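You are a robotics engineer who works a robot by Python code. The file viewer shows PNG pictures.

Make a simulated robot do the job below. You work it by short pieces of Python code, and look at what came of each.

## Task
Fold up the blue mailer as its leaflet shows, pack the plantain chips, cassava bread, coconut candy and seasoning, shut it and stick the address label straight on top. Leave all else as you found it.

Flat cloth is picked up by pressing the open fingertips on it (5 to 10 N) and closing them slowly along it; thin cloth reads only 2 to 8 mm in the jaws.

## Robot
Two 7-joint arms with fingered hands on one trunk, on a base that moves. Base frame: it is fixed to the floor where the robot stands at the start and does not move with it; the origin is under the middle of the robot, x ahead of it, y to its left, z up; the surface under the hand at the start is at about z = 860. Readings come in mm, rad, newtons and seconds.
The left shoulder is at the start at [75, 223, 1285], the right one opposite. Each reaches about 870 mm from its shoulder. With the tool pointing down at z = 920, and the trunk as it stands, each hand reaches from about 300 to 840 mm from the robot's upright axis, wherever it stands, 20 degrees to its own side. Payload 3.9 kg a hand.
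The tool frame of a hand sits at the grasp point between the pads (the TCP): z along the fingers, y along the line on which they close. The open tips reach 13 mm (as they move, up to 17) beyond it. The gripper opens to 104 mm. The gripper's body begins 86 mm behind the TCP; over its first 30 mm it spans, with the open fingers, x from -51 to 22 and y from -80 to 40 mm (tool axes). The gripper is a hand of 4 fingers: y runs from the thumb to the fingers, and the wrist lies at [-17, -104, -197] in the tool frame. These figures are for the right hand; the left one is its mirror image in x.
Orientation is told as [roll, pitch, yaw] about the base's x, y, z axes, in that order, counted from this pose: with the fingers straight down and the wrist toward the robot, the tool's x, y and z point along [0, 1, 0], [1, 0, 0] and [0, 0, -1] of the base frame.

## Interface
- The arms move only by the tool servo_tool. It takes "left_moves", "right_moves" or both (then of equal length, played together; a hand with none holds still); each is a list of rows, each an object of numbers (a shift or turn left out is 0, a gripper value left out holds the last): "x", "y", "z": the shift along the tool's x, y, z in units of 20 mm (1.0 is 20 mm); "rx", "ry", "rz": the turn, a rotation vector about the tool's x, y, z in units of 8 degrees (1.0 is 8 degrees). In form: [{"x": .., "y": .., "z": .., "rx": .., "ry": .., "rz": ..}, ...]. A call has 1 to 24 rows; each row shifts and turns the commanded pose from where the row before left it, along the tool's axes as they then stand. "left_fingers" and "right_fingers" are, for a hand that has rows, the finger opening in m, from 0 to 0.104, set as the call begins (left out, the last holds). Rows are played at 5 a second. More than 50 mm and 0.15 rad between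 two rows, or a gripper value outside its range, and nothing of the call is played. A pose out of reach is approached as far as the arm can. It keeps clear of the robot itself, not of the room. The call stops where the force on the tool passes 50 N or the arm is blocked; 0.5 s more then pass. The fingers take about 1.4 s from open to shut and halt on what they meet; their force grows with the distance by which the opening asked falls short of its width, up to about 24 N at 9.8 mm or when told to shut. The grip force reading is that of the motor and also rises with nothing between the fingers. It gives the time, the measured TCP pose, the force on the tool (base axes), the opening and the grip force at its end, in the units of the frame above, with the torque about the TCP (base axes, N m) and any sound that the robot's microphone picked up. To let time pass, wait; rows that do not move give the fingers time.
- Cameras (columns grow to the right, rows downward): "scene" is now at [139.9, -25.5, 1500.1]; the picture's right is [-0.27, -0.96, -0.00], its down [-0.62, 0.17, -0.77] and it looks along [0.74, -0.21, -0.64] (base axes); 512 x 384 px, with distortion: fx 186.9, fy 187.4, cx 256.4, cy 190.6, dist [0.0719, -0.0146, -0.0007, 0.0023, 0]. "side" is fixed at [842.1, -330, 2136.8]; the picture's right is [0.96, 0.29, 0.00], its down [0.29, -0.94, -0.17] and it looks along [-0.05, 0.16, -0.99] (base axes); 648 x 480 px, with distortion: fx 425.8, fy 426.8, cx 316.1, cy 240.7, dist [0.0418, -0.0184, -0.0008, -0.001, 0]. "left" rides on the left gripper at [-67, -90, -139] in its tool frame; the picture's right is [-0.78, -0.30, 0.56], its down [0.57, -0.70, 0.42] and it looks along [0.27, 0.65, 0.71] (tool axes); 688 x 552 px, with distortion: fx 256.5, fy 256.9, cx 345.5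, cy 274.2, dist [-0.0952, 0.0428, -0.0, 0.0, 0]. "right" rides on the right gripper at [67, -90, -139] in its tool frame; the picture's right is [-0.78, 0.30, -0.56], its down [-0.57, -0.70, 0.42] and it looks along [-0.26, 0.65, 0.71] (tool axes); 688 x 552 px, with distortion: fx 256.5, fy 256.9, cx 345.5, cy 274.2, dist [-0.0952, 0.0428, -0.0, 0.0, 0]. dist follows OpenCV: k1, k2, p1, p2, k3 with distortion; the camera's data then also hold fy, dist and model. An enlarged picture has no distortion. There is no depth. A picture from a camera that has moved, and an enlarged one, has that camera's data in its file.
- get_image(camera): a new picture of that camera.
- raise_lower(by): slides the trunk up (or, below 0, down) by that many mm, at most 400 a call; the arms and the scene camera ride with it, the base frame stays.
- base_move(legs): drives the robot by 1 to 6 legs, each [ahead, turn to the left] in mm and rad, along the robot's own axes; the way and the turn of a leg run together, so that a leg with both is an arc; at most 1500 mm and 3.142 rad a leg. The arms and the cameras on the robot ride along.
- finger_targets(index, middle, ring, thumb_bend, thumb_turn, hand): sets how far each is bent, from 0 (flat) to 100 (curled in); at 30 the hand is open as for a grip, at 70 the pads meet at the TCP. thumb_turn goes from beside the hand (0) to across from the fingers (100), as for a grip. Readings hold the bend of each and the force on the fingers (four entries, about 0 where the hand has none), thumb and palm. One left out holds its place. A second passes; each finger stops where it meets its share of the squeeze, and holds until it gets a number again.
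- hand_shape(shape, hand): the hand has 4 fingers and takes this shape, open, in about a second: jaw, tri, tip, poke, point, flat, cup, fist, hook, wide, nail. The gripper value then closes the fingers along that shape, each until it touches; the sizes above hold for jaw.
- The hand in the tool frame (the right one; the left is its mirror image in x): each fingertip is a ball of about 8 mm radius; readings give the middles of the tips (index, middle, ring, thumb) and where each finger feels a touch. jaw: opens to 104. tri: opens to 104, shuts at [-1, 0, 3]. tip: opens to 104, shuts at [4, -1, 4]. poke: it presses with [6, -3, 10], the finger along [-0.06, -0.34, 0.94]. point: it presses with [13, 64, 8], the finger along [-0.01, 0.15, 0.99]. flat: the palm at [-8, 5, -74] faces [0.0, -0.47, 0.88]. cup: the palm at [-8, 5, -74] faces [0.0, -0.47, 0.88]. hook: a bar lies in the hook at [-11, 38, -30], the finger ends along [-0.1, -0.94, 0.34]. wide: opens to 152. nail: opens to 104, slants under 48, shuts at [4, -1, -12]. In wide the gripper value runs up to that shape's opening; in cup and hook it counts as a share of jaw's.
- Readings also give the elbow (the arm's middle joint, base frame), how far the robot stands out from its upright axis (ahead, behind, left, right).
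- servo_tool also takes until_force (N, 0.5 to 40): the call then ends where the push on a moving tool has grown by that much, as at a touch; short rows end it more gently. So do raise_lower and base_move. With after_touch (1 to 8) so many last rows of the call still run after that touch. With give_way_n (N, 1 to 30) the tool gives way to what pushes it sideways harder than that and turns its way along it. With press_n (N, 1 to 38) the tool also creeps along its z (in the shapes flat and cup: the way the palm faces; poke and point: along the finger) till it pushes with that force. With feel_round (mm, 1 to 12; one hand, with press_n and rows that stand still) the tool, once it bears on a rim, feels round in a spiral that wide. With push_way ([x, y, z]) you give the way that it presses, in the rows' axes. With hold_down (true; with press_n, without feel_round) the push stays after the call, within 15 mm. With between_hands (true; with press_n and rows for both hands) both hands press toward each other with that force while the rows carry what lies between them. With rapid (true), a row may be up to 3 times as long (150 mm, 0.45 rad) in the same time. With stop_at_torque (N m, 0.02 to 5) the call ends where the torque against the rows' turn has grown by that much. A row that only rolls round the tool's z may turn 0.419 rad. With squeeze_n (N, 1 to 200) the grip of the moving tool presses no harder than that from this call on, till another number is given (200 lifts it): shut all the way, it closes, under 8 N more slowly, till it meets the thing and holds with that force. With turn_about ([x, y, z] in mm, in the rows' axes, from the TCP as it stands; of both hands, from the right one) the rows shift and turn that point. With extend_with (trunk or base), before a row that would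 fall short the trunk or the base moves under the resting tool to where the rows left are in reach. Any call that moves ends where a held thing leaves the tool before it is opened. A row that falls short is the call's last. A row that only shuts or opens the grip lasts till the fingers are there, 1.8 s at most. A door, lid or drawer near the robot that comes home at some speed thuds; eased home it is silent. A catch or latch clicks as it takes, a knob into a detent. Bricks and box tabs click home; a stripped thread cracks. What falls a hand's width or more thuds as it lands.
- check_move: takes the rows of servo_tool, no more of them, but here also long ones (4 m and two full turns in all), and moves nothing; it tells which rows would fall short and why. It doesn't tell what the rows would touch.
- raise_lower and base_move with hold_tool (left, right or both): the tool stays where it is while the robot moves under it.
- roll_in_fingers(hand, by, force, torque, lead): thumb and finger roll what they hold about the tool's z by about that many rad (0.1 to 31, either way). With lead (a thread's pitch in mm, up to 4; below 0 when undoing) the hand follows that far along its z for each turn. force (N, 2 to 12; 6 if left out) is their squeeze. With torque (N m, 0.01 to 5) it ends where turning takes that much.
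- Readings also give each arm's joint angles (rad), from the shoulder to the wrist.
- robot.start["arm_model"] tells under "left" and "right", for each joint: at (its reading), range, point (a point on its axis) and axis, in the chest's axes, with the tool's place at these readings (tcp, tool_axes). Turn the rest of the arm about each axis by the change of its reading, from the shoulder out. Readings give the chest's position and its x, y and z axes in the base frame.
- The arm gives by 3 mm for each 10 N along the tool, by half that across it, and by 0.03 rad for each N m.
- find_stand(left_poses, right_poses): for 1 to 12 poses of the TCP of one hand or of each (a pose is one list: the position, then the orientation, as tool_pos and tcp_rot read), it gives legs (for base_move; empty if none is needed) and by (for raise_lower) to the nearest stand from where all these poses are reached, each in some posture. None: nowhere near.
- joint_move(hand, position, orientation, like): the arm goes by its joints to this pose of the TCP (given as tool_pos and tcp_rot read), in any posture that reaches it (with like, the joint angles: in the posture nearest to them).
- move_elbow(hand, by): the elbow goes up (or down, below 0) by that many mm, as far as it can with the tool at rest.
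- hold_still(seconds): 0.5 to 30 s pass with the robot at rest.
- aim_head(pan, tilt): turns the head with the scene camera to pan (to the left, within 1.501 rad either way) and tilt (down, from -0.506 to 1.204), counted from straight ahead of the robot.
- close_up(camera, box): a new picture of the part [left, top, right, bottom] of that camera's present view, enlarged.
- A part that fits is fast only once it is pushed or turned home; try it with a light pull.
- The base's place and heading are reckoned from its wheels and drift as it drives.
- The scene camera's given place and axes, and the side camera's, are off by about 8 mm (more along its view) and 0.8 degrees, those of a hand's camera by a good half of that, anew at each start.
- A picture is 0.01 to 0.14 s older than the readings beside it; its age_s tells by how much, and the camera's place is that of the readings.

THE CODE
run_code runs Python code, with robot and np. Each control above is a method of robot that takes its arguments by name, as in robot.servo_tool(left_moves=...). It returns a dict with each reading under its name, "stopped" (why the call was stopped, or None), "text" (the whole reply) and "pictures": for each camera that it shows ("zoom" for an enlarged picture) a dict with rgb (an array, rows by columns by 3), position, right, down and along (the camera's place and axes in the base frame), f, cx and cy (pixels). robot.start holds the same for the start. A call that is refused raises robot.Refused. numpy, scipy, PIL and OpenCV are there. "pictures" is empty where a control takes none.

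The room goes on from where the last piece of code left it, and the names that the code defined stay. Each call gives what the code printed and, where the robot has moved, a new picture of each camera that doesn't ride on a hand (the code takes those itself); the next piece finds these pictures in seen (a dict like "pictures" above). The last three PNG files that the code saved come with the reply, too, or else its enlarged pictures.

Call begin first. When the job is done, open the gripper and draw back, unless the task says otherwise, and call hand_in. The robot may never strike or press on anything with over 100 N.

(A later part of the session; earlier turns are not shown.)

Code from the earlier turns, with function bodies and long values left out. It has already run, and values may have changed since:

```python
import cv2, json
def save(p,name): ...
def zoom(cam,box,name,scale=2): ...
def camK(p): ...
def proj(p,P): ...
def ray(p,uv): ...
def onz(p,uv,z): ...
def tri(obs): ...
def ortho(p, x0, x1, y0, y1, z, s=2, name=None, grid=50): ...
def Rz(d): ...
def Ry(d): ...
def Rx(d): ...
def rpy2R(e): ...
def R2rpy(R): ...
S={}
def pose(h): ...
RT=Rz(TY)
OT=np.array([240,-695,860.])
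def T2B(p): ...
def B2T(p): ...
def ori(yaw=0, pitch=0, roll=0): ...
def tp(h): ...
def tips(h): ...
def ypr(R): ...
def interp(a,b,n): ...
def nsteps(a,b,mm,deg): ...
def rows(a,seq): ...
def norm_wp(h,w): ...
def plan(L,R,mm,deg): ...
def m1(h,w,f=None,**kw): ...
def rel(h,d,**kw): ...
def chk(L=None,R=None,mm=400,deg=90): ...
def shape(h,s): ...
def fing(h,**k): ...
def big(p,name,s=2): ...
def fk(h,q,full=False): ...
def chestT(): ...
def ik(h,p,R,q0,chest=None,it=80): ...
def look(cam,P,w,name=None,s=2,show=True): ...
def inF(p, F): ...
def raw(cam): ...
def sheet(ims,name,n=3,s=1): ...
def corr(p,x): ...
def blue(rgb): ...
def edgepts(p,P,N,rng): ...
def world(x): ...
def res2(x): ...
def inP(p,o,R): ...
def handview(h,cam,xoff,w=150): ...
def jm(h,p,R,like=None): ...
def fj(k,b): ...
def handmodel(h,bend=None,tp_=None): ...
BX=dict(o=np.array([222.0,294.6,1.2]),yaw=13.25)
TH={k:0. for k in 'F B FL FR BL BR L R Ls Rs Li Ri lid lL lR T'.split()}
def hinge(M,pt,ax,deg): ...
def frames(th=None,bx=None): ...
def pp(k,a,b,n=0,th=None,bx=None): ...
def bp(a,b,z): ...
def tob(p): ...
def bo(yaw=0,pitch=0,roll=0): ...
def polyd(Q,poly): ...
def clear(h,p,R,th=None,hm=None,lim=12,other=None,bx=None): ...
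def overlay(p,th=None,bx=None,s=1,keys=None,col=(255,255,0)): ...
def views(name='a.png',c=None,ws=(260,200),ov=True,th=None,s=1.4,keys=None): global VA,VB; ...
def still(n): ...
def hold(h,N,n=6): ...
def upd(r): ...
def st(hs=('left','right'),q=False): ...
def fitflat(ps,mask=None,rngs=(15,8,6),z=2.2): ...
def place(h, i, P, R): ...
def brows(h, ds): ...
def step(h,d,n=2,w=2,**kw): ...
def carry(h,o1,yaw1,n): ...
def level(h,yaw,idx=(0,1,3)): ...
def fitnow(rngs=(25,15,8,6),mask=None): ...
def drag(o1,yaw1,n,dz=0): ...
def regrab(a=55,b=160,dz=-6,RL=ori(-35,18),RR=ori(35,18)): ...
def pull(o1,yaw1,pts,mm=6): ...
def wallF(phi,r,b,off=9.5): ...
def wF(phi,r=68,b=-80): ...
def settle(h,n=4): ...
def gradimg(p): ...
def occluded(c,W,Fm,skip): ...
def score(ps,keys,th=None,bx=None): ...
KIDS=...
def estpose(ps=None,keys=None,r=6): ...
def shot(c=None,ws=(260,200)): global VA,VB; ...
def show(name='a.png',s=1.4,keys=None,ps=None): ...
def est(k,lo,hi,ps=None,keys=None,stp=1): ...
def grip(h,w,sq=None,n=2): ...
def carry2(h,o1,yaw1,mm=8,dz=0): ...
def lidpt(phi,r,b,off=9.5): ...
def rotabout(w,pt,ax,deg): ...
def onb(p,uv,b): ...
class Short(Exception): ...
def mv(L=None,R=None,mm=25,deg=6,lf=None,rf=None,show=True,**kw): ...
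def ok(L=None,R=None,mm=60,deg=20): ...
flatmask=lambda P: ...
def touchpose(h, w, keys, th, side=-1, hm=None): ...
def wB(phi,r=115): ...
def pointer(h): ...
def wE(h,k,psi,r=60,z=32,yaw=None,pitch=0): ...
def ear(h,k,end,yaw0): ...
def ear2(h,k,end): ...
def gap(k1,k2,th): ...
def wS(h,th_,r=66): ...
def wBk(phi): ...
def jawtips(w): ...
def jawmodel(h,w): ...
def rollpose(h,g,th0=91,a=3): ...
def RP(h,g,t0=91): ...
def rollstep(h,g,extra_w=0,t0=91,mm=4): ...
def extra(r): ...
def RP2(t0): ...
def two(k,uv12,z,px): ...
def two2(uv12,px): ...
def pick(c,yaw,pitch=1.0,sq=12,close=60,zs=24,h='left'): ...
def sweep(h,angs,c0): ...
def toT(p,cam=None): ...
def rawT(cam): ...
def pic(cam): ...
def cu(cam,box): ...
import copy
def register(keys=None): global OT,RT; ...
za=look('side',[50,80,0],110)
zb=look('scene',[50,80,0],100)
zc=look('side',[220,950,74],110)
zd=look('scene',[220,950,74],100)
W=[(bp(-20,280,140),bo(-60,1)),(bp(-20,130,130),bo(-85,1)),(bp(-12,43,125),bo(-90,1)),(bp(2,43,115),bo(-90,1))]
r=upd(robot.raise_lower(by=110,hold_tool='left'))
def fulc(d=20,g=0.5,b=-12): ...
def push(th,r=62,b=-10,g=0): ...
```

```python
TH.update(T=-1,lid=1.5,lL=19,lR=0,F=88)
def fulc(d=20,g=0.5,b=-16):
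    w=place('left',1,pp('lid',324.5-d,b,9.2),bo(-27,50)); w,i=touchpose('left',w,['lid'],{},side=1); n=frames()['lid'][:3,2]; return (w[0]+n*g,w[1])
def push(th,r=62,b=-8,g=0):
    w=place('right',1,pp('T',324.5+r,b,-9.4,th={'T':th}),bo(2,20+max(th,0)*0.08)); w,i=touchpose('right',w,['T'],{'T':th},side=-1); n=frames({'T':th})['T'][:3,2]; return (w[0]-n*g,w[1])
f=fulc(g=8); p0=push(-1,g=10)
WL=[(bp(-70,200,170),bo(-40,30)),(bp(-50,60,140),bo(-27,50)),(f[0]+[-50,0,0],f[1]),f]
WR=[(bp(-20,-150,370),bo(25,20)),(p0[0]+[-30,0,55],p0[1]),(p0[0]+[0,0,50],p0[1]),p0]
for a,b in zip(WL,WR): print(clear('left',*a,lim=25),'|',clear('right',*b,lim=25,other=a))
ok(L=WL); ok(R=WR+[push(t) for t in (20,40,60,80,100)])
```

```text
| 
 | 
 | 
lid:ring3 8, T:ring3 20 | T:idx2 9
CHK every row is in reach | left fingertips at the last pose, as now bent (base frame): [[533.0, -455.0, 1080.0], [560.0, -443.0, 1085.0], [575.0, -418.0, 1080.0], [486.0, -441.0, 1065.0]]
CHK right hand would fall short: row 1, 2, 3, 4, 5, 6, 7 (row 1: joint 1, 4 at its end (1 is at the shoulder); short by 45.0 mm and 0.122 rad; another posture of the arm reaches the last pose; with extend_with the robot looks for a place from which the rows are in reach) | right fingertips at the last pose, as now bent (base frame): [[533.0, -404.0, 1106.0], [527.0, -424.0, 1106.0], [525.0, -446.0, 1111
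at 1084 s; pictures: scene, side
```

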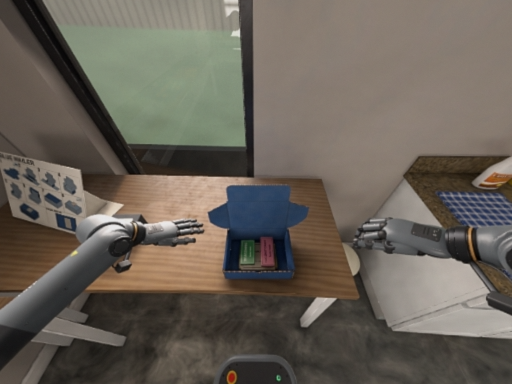

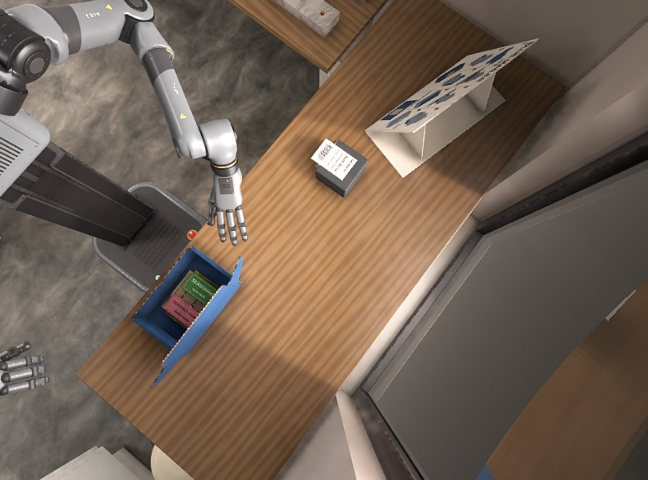

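```python
w=(np.array([150,40,330.]),ori(35,20)); print(clear('right',*w,lim=60)); ok(R=w); mv(R=w)
r=upd(robot.move_elbow(hand='right',by=-150)); extra(r); st(['right'],True)
WR=[(bp(40,-200,375),bo(20,20)),(p0[0]+[-10,0,55],p0[1]),(p0[0]+[0,0,50],p0[1]),p0]
for b in WR: print(clear('right',*b,lim=35))
ok(R=WR+[push(t) for t in (20,40,60,80,100)])
```

```text
CHK every row is in reach | right fingertips at the last pose, as now bent (base frame): [[426.0, -698.0, 1198.0], [431.0, -718.0, 1198.0], [442.0, -738.0, 1202.0], [419.0, -666.0, 1252.0]]
R box [   7.5 -328.7  329.9] ypr [33.6 19.9  0.1] F [-0.6 -0.4  0.5] w 47.7 ff [0.1, 0.1, 0.1, 0.1, 0.0, 0.0]  
R box [   9.4 -327.7  329.7] ypr [33.8 20.1 -0.1] F [-0.  -0.5 -0.3] w 47.7 ff [0.0, 0.1, 0.0, 0.0, 0.0, 0.0]  q [-0.32, 0.97, 0.34, 2.22, 1.42, -0.94, -0.36] elb [-322.  -90.  401.]

T:mid3 31
T:mid3 31
T:idx2 9
CHK every row is in reach | right fingertips at the last pose, as now bent (base frame): [[535.0, -404.0, 1106.0], [528.0, -424.0, 1106.0], [520.0, -444.0, 1110.0], [539.0, -372.0, 1160.0]]
at 1087 s; pictures: scene, side
```

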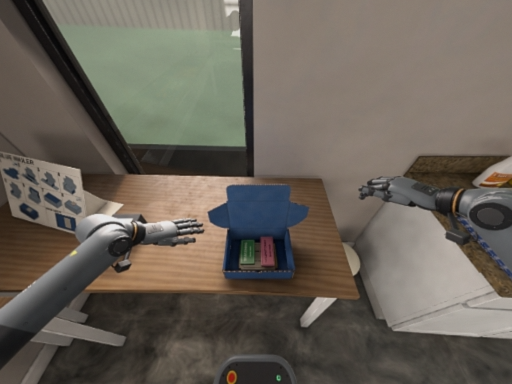

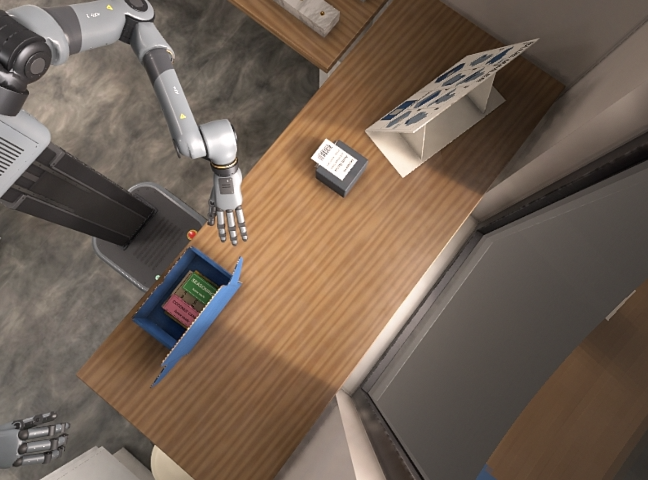

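```python
mv(L=WL,R=WR,mm=20); st(q=True)
def v3(c=None,ov=True,ws=(240,170),hs=('left','right'),name='a.png',keys=None,c2=None):
    global VA,VB,VH
    c=bp(50,0,180) if c is None else c
    VA=look('side',c,ws[0]);VB=look('scene',c,ws[1]); VH={h:look(h,c if c2 is None else c2,560) for h in hs}
    f=lambda p: (overlay(p,s=900/p['rgb'].shape[1],keys=keys) if ov else cv2.resize(p['rgb'],None,fx=900/p['rgb'].shape[1],fy=900/p['rgb'].shape[1],interpolation=cv2.INTER_CUBIC))[:680]
    sheet([f(VA),f(VB)]+[f(VH[h]) for h in hs],name,2)
v3(c2=bp(90,0,240),keys=['lid','T','lL','lR','F','L','R'])
```

```text
L box [ 24.   -1.6 132.7] ypr [-27.1  49.9  -0.2] F [ 0.2 -0.5  0.6] w 96.1 ff [0.0, 0.0, 0.0, 0.0, 0.0, 0.0]  
R box [ 94.5   2.6 294.9] ypr [ 2.2 20.  -0.1] F [-0.  -0.2 -0.2] w 47.7 ff [0.1, 0.0, 0.1, 0.0, 0.0, 0.0]  
L box [ 24.   -1.6 132.7] ypr [-27.1  49.9  -0.2] F [ 0.2 -0.5  0.6] w 96.1 ff [0.0, 0.0, 0.0, 0.0, 0.0, 0.0]  q [-0.31, 0.03, -0.56, 1.81, 0.79, -0.02, -0.91] elb [-353.  590.  270.]
R box [ 94.5   2.6 294.9] ypr [ 2.2 20.  -0.1] F [-0.  -0.2 -0.2] w 47.7 ff [0.1, 0.0, 0.1, 0.0, 0.0, 0.0]  q [0.48, 0.41, -0.88, 1.96, -0.21, -1.37, 1.07] elb [-114.   76.  325.]
at 1093 s; pictures: scene, side, a.png
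```

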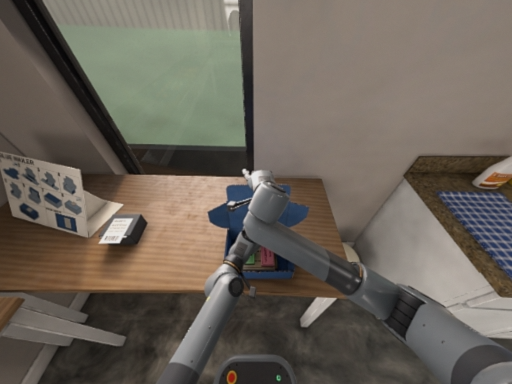

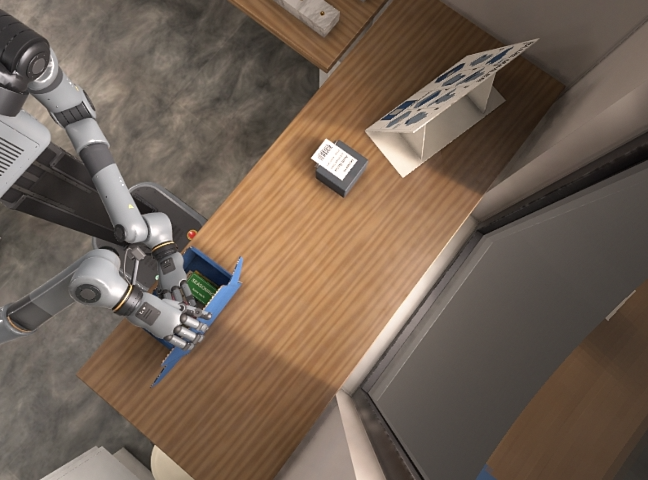

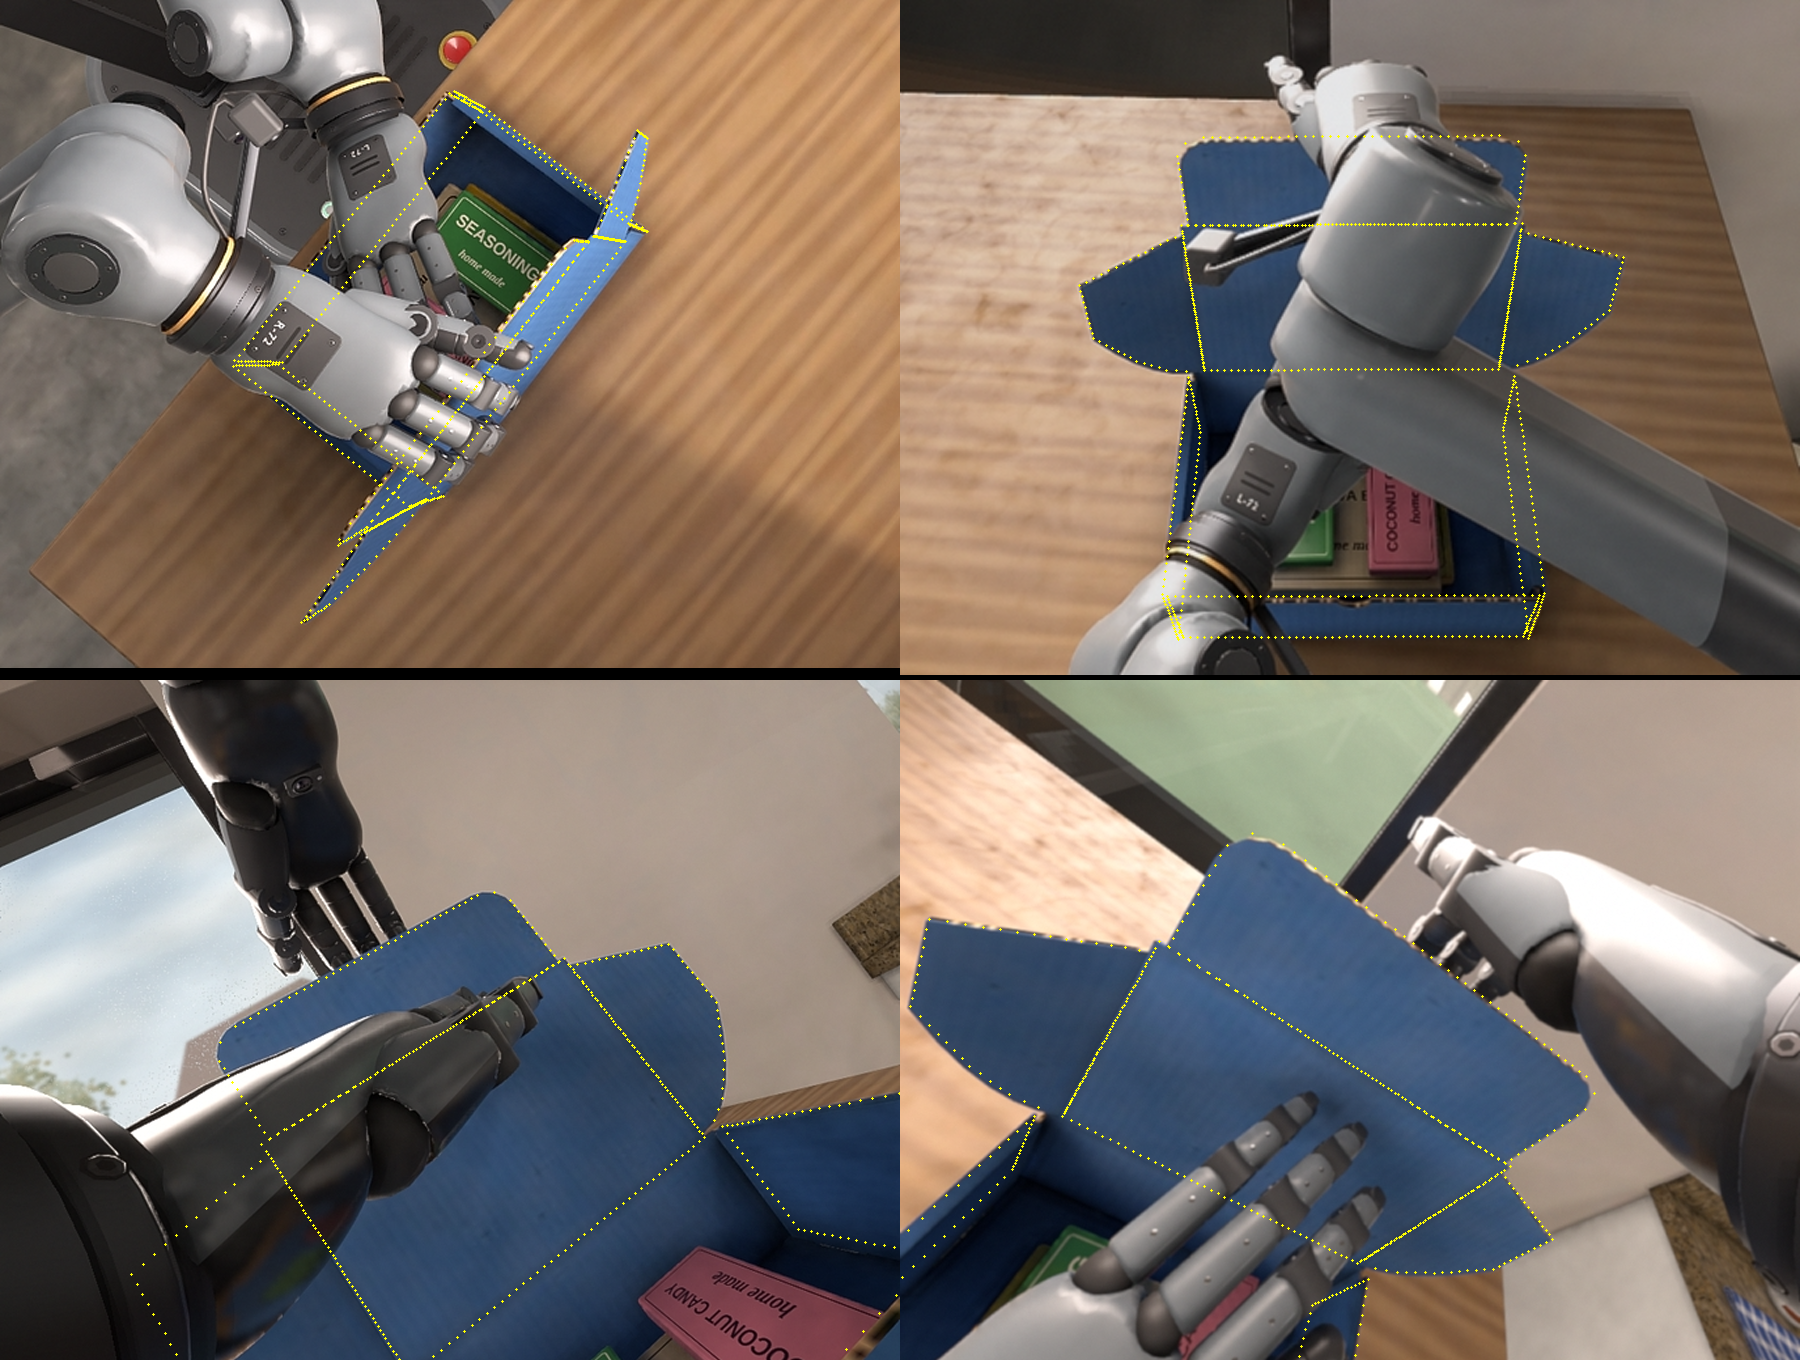

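```python
mv(L=fulc(d=18,g=1),R=push(-1,g=1),mm=5)
for t in (12,28,45):
    mv(R=[push(x) for x in np.linspace(TH['T'],t,4)[1:]],mm=4); TH['T']=t
    print('   L',S['left_finger forces'],np.round(np.array(S['left_wrist_force'])@RT,1))
v3(c2=bp(70,0,240),keys=['lid','T','lL','lR','F','L','R'])
```

```text
L box [ 30.1  -1.6 132.9] ypr [-26.6  49.9  -0.3] F [0.3 0.3 0.2] w 96.1 ff [0.1, 0.1, 0.0, 0.0, 0.0, 0.0]  
R box [ 85.3   0.6 294.8] ypr [ 1.7 19.9 -0.1] F [-0.3 -0.4 -0.5] w 47.7 ff [0.0, 0.0, 0.0, 0.1, 0.1, 0.0]  
R box [ 66.1   2.8 296.3] ypr [ 2.2 21.  -0.1] F [ 1.3 -0.3  0.8] w 47.7 ff [1.9, 0.0, 0.0, 0.0, 0.0, 0.0] touch [[11.0, 34.5, -11.1], None, None, None] 
   L [0.0, 0.1, 2.5, 0.0, 0.0, 0.1] [-2.1  0.6 -0.9]
R box [ 49.    2.2 295.3] ypr [ 1.5 22.1  0.1] F [3.3 0.6 1. ] w 48.5 ff [2.9, 0.3, 0.0, 0.1, 0.0, 0.0] touch [[9.9, 29.0, 4.5], None, None, None] 
   L [0.1, 0.1, 4.2, 0.1, 0.1, 0.1] [-4.  -0.5 -1.7]
R box [ 36.1   1.9 286. ] ypr [ 2.  23.6  0.1] F [ 4.1 -0.2  2.4] w 44.8 ff [2.4, 0.6, 1.0, 0.0, 0.1, 0.0] touch [[11.2, 35.2, 3.3], [-10.9, 32.9, 4.9], [-31.9, 32.0, 1.4], None] 
   L [0.0, 0.0, 5.0, 0.1, 0.1, 0.0] [-5.3 -0.7 -2.7]
at 1099 s; pictures: scene, side, a.png
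```

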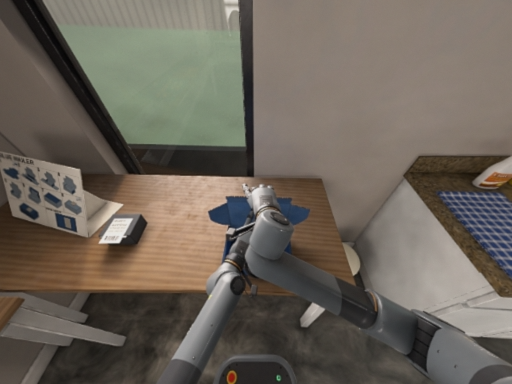

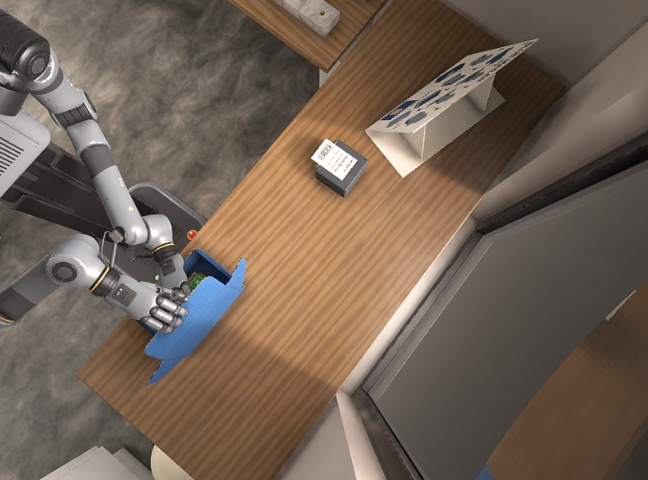

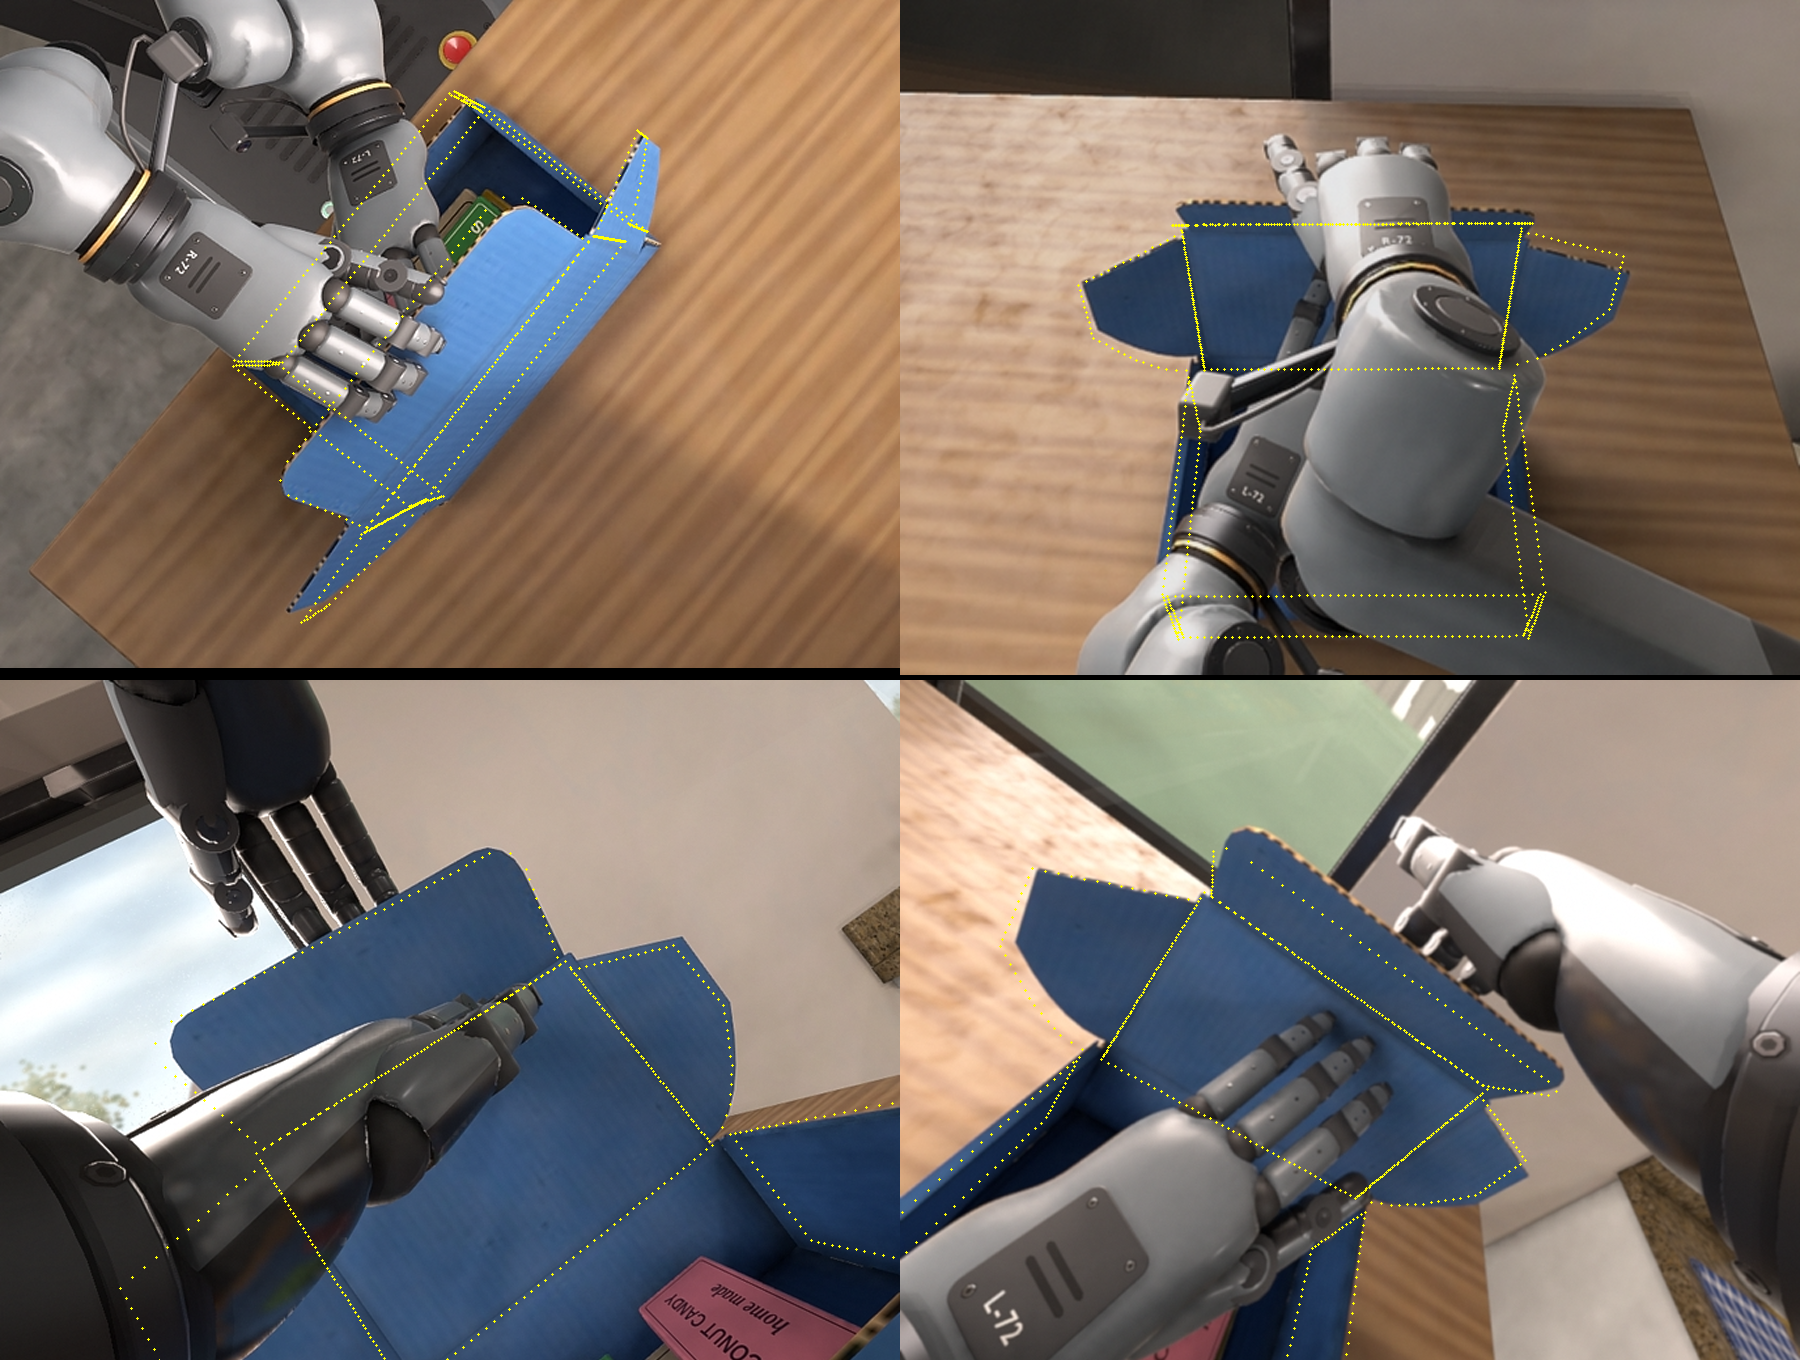

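```python
print(KIDS)
def fit(ps,vs,keys=None,steps=(4,2,1,0.5),pose=True):
    keys=keys or ['F','L','R','B','lid','T','lL','lR']
    x=np.r_[BX['o'][:2],BX['yaw'],[TH[k] for k in vs]]
    f=lambda x:score(ps,keys,dict(zip(vs,x[3:])),dict(o=np.r_[x[:2],BX['o'][2]],yaw=x[2])); best=f(x); n=len(x)
    D=[np.eye(n)[i]*s for i,s in enumerate([1,1,.35]+[0.5 if k in('B','lid') else 1 for k in vs]) if pose or i>=3]
    if 'B' in vs and 'lid' in vs: d=np.zeros(n); d[3+vs.index('B')]=.7; d[3+vs.index('lid')]=-1; D.append(d)
    if 'lid' in vs and pose: d=np.zeros(n); d[0]=1; d[3+vs.index('lid')]=.4; D.append(d)
    if 'lid' in vs and 'T' in vs: d=np.zeros(n); d[3+vs.index('T')]=1.5; d[3+vs.index('lid')]=-.5; D.append(d)
    for s in steps:
        for it in range(6):
            imp=False
            for d in D:
                for sg in(1,-1,2,-2):
                    y=x+d*s*sg; v=f(y)
                    if v>best: best,x,imp=v,y,True
            if not imp: break
    BX['o'][:2]=x[:2];BX['yaw']=float(x[2]); TH.update({k:float(v) for k,v in zip(vs,x[3:])}); print('fit',x[:3].round(1).tolist(),{k:round(TH[k],1) for k in vs},round(best,3))
BX['o'][0]+=6; BX['yaw']-=2; TH['lid']=4.5; TH['T']=38
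PS4=lambda:[VA,VB]+list(VH.values())
fit(PS4(),['B','lid','T','lL','lR'])
def sh4(keys=('lid','T','lL','lR','F','L','R'),name='a.png'): sheet([overlay(p,s=900/p['rgb'].shape[1],keys=keys)[:680] for p in PS4()],name,2)
sh4()
```

```text
{'F': ['F', 'FL', 'FR'], 'B': ['B', 'BL', 'BR', 'lid', 'lL', 'lR', 'T'], 'lid': ['lid', 'lL', 'lR', 'T'], 'L': ['L', 'Ls', 'Li'], 'R': ['R', 'Rs', 'Ri'], 'Ls': ['Ls', 'Li'], 'Rs': ['Rs', 'Ri']}
fit [145.8, 370.1, -1.0] {'B': 86.3, 'lid': 5.3, 'T': 25.5, 'lL': 19.5, 'lR': 3.0} 0.318
at 1099 s; pictures: a.png
```

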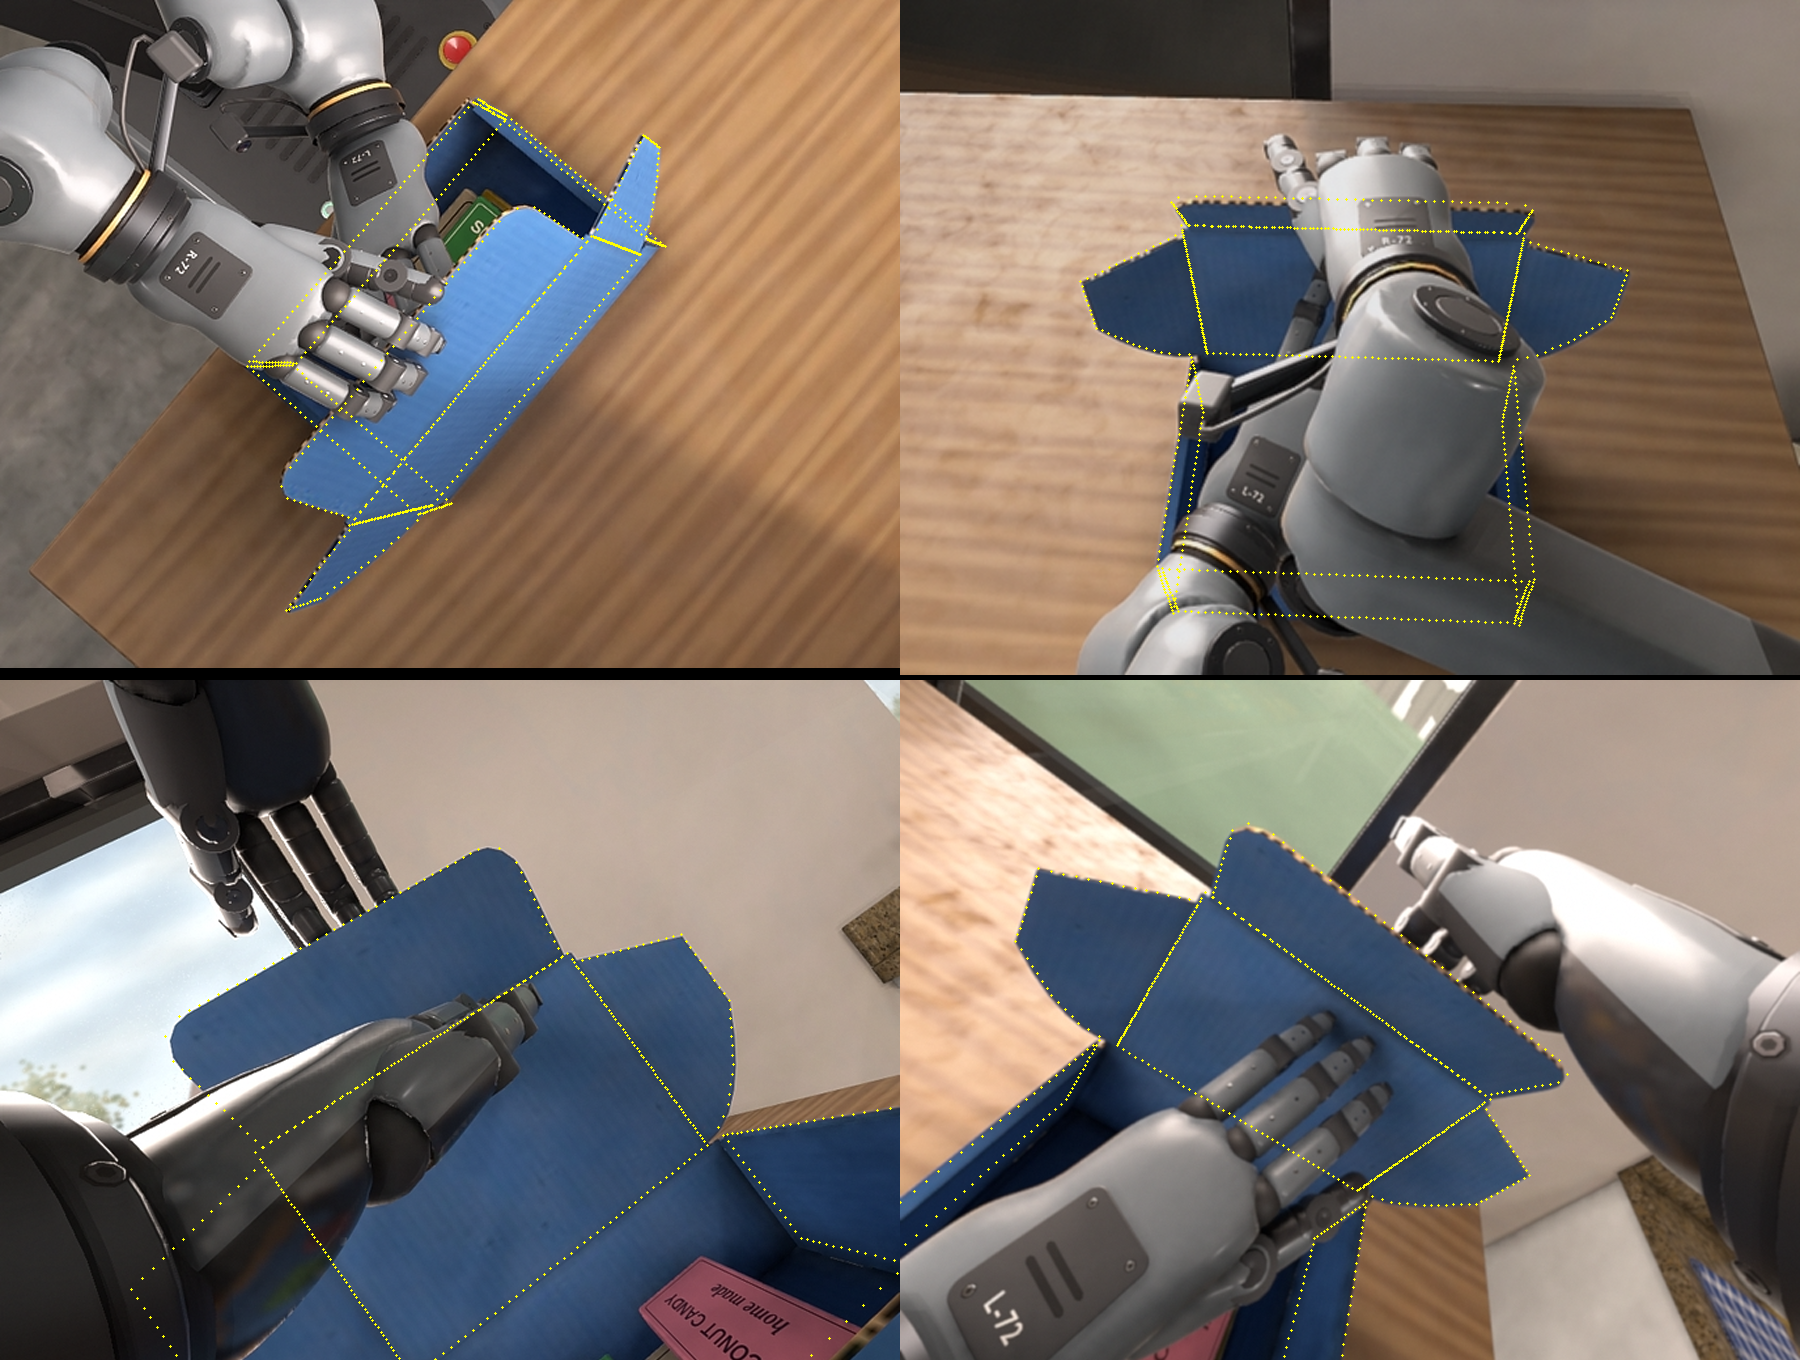

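```python
def loc(k,P): M=frames()[k]; return ((np.array(P)-M[:3,3])@M[:3,:3])
print(loc('T',tips('right')).round(1).tolist(),loc('lid',tips('left')).round(1).tolist())
def push(th,r=62,b=-8,g=0):
    w=place('right',1,pp('T',324.5+r,b,-9.4,th={'T':th}),bo(3,23+max(th-25,0)*0.06)); w,i=touchpose('right',w,['T'],{'T':th},side=-1); n=frames({'T':th})['T'][:3,2]; return (w[0]-n*g,w[1])
for t in (45,65):
    mv(R=[push(x,r=63,b=-6) for x in np.linspace(TH['T'],t,4)[1:]],mm=4); TH['T']=t
    print('   L',S['left_finger forces'],np.round(np.array(S['left_wrist_force'])@RT,1))
def v4(c=None,c2=None,ws=(240,170),hs=('left','right')):
    global VA,VB,VH
    c=bp(50,0,180) if c is None else c
    VA=look('side',c,ws[0]);VB=look('scene',c,ws[1]); VH={h:look(h,c if c2 is None else c2,560) for h in hs}
v4(c2=bp(70,0,230)); fit(PS4(),['B','lid','T']); sh4()
```

```text
[[383.9, 14.1, -6.3], [381.4, -7.9, -6.2], [385.0, -30.2, -7.1], [433.1, 44.2, -22.3]] [[302.8, -37.9, 35.5], [308.0, -16.3, 14.8], [304.8, 12.8, 11.7], [289.2, -42.5, 84.9]]
R box [  3.6   2.7 281.8] ypr [ 2.9 24.2  0.3] F [ 4.7 -0.1  1.7] w 47.7 ff [3.9, 0.5, 0.0, 0.0, 0.0, 0.0] touch [[10.9, 30.5, 6.8], [-10.5, 30.0, 6.6], None, None] 
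   L [0.0, 0.0, 6.3, 0.1, 0.0, 0.1] [-6.6 -0.7 -0.8]
R box [ -8.9   2.6 267.3] ypr [ 3.3 25.6  0.1] F [ 1.7 -1.1  3.5] w 46.4 ff [2.5, 0.6, 0.1, 0.1, 0.0, 0.0] touch [[10.3, 32.3, 7.4], [-11.4, 31.8, 5.6], None, None] 
   L [0.1, 2.4, 0.1, 0.0, 0.0, 0.0] [-1.7  0.1 -0.8]
fit [161.3, 372.1, -3.2] {'B': 82.1, 'lid': 18.7, 'T': 48.8} 0.372
at 1102 s; pictures: scene, side, a.png
```

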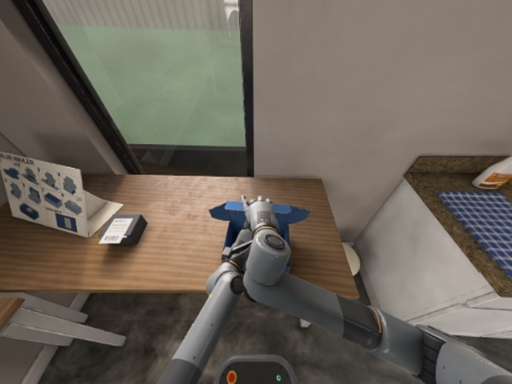

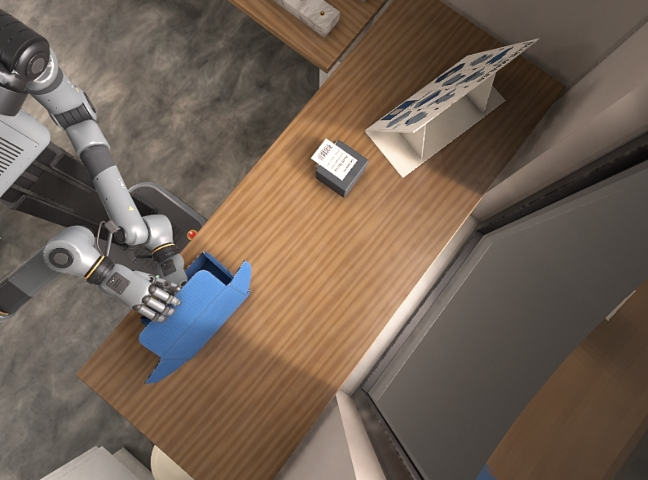

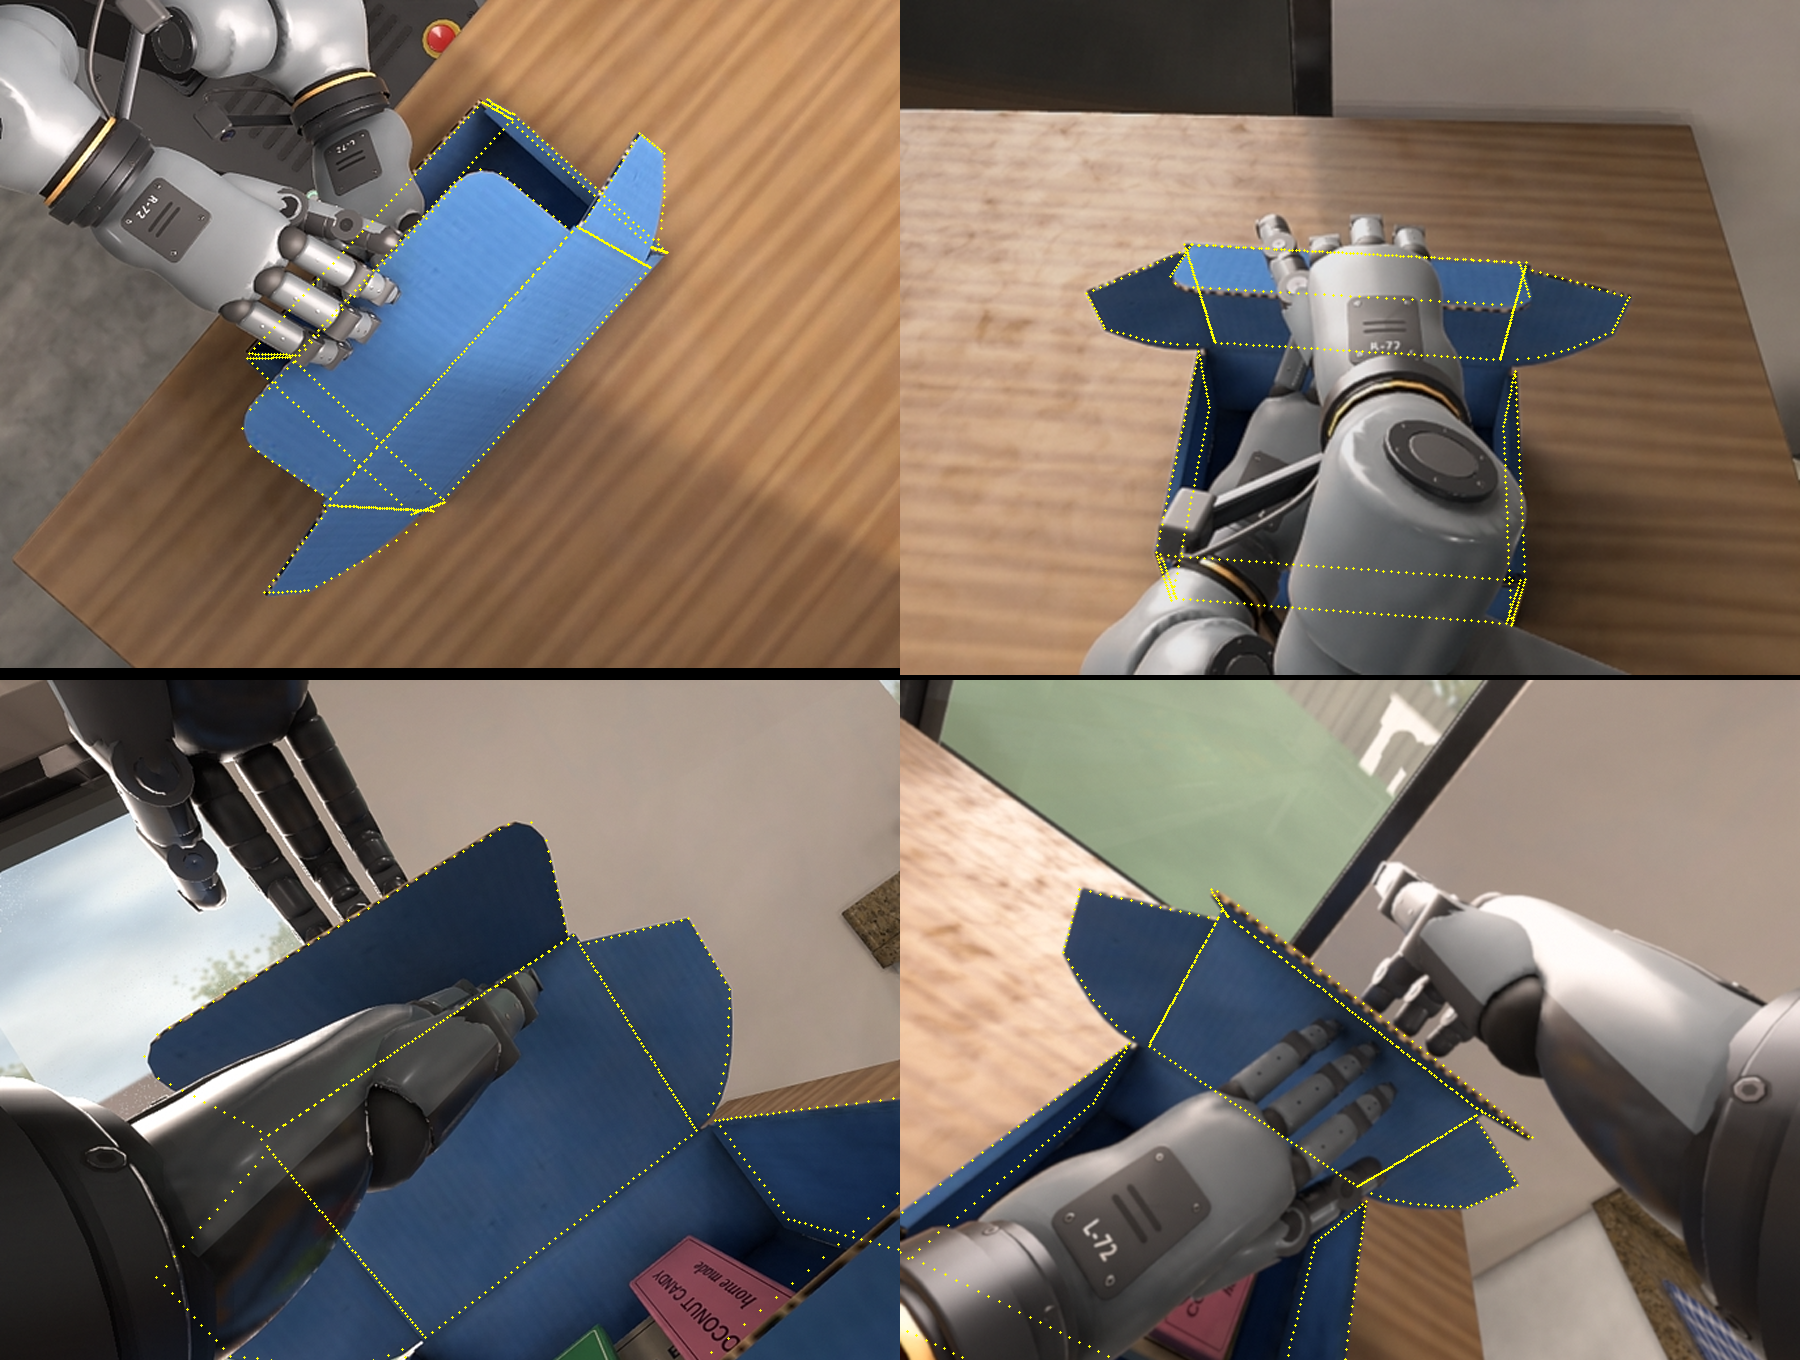

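```python
print(loc('T',tips('right')).round(1).tolist(),loc('lid',tips('left')).round(1).tolist())
def push(th,r=62,b=-8,g=0):
    w=place('right',1,pp('T',324.5+r,b,-9.4,th={'T':th}),bo(4,26)); w,i=touchpose('right',w,['T'],{'T':th},side=-1); n=frames({'T':th})['T'][:3,2]; return (w[0]-n*g,w[1])
print(clear('left',*tp('left'),th={'T':72}))
mv(R=[push(x,r=62,b=-8) for x in np.linspace(TH['T'],72,4)[1:]],mm=4); TH['T']=72
print('   L',S['left_finger forces'],np.round(np.array(S['left_wrist_force'])@RT,1))
v4(c2=bp(50,0,220)); fit(PS4(),['B','lid','T']); sh4()
print(loc('T',tips('right')).round(1).tolist(),loc('lid',tips('left')).round(1).tolist())
```

```text
[[390.5, 12.7, -7.7], [390.4, -8.0, -8.3], [389.5, -30.6, -9.8], [423.8, 44.0, -49.1]] [[310.3, -37.7, 32.2], [313.9, -15.5, 10.7], [310.3, 13.7, 12.1], [305.1, -44.3, 83.0]]
lid:mid3 1, T:mid3 4
R box [-31.3   1.9 243.8] ypr [ 4.2 26.4 -0.5] F [ 1.9 -0.4  3. ] w 48.6 ff [1.1, 2.6, 0.0, 0.0, 0.0, 0.0] touch [[10.4, 30.9, 10.3], [-7.2, 36.6, 13.3], None, None] 
   L [0.0, 0.0, 2.7, 0.1, 0.0, 0.1] [-1.3  0.3 -2. ]
fit [161.3, 372.1, -3.2] {'B': 82.1, 'lid': 18.7, 'T': 76.0} 0.377
[[388.2, 13.7, -11.2], [385.2, -6.7, -12.8], [384.2, -28.9, -15.4], [396.2, 47.4, -65.2]] [[308.9, -39.2, 32.8], [312.0, -16.9, 12.8], [305.9, 11.5, 10.5], [303.9, -45.8, 83.6]]
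at 1105 s; pictures: scene, side, a.png
```

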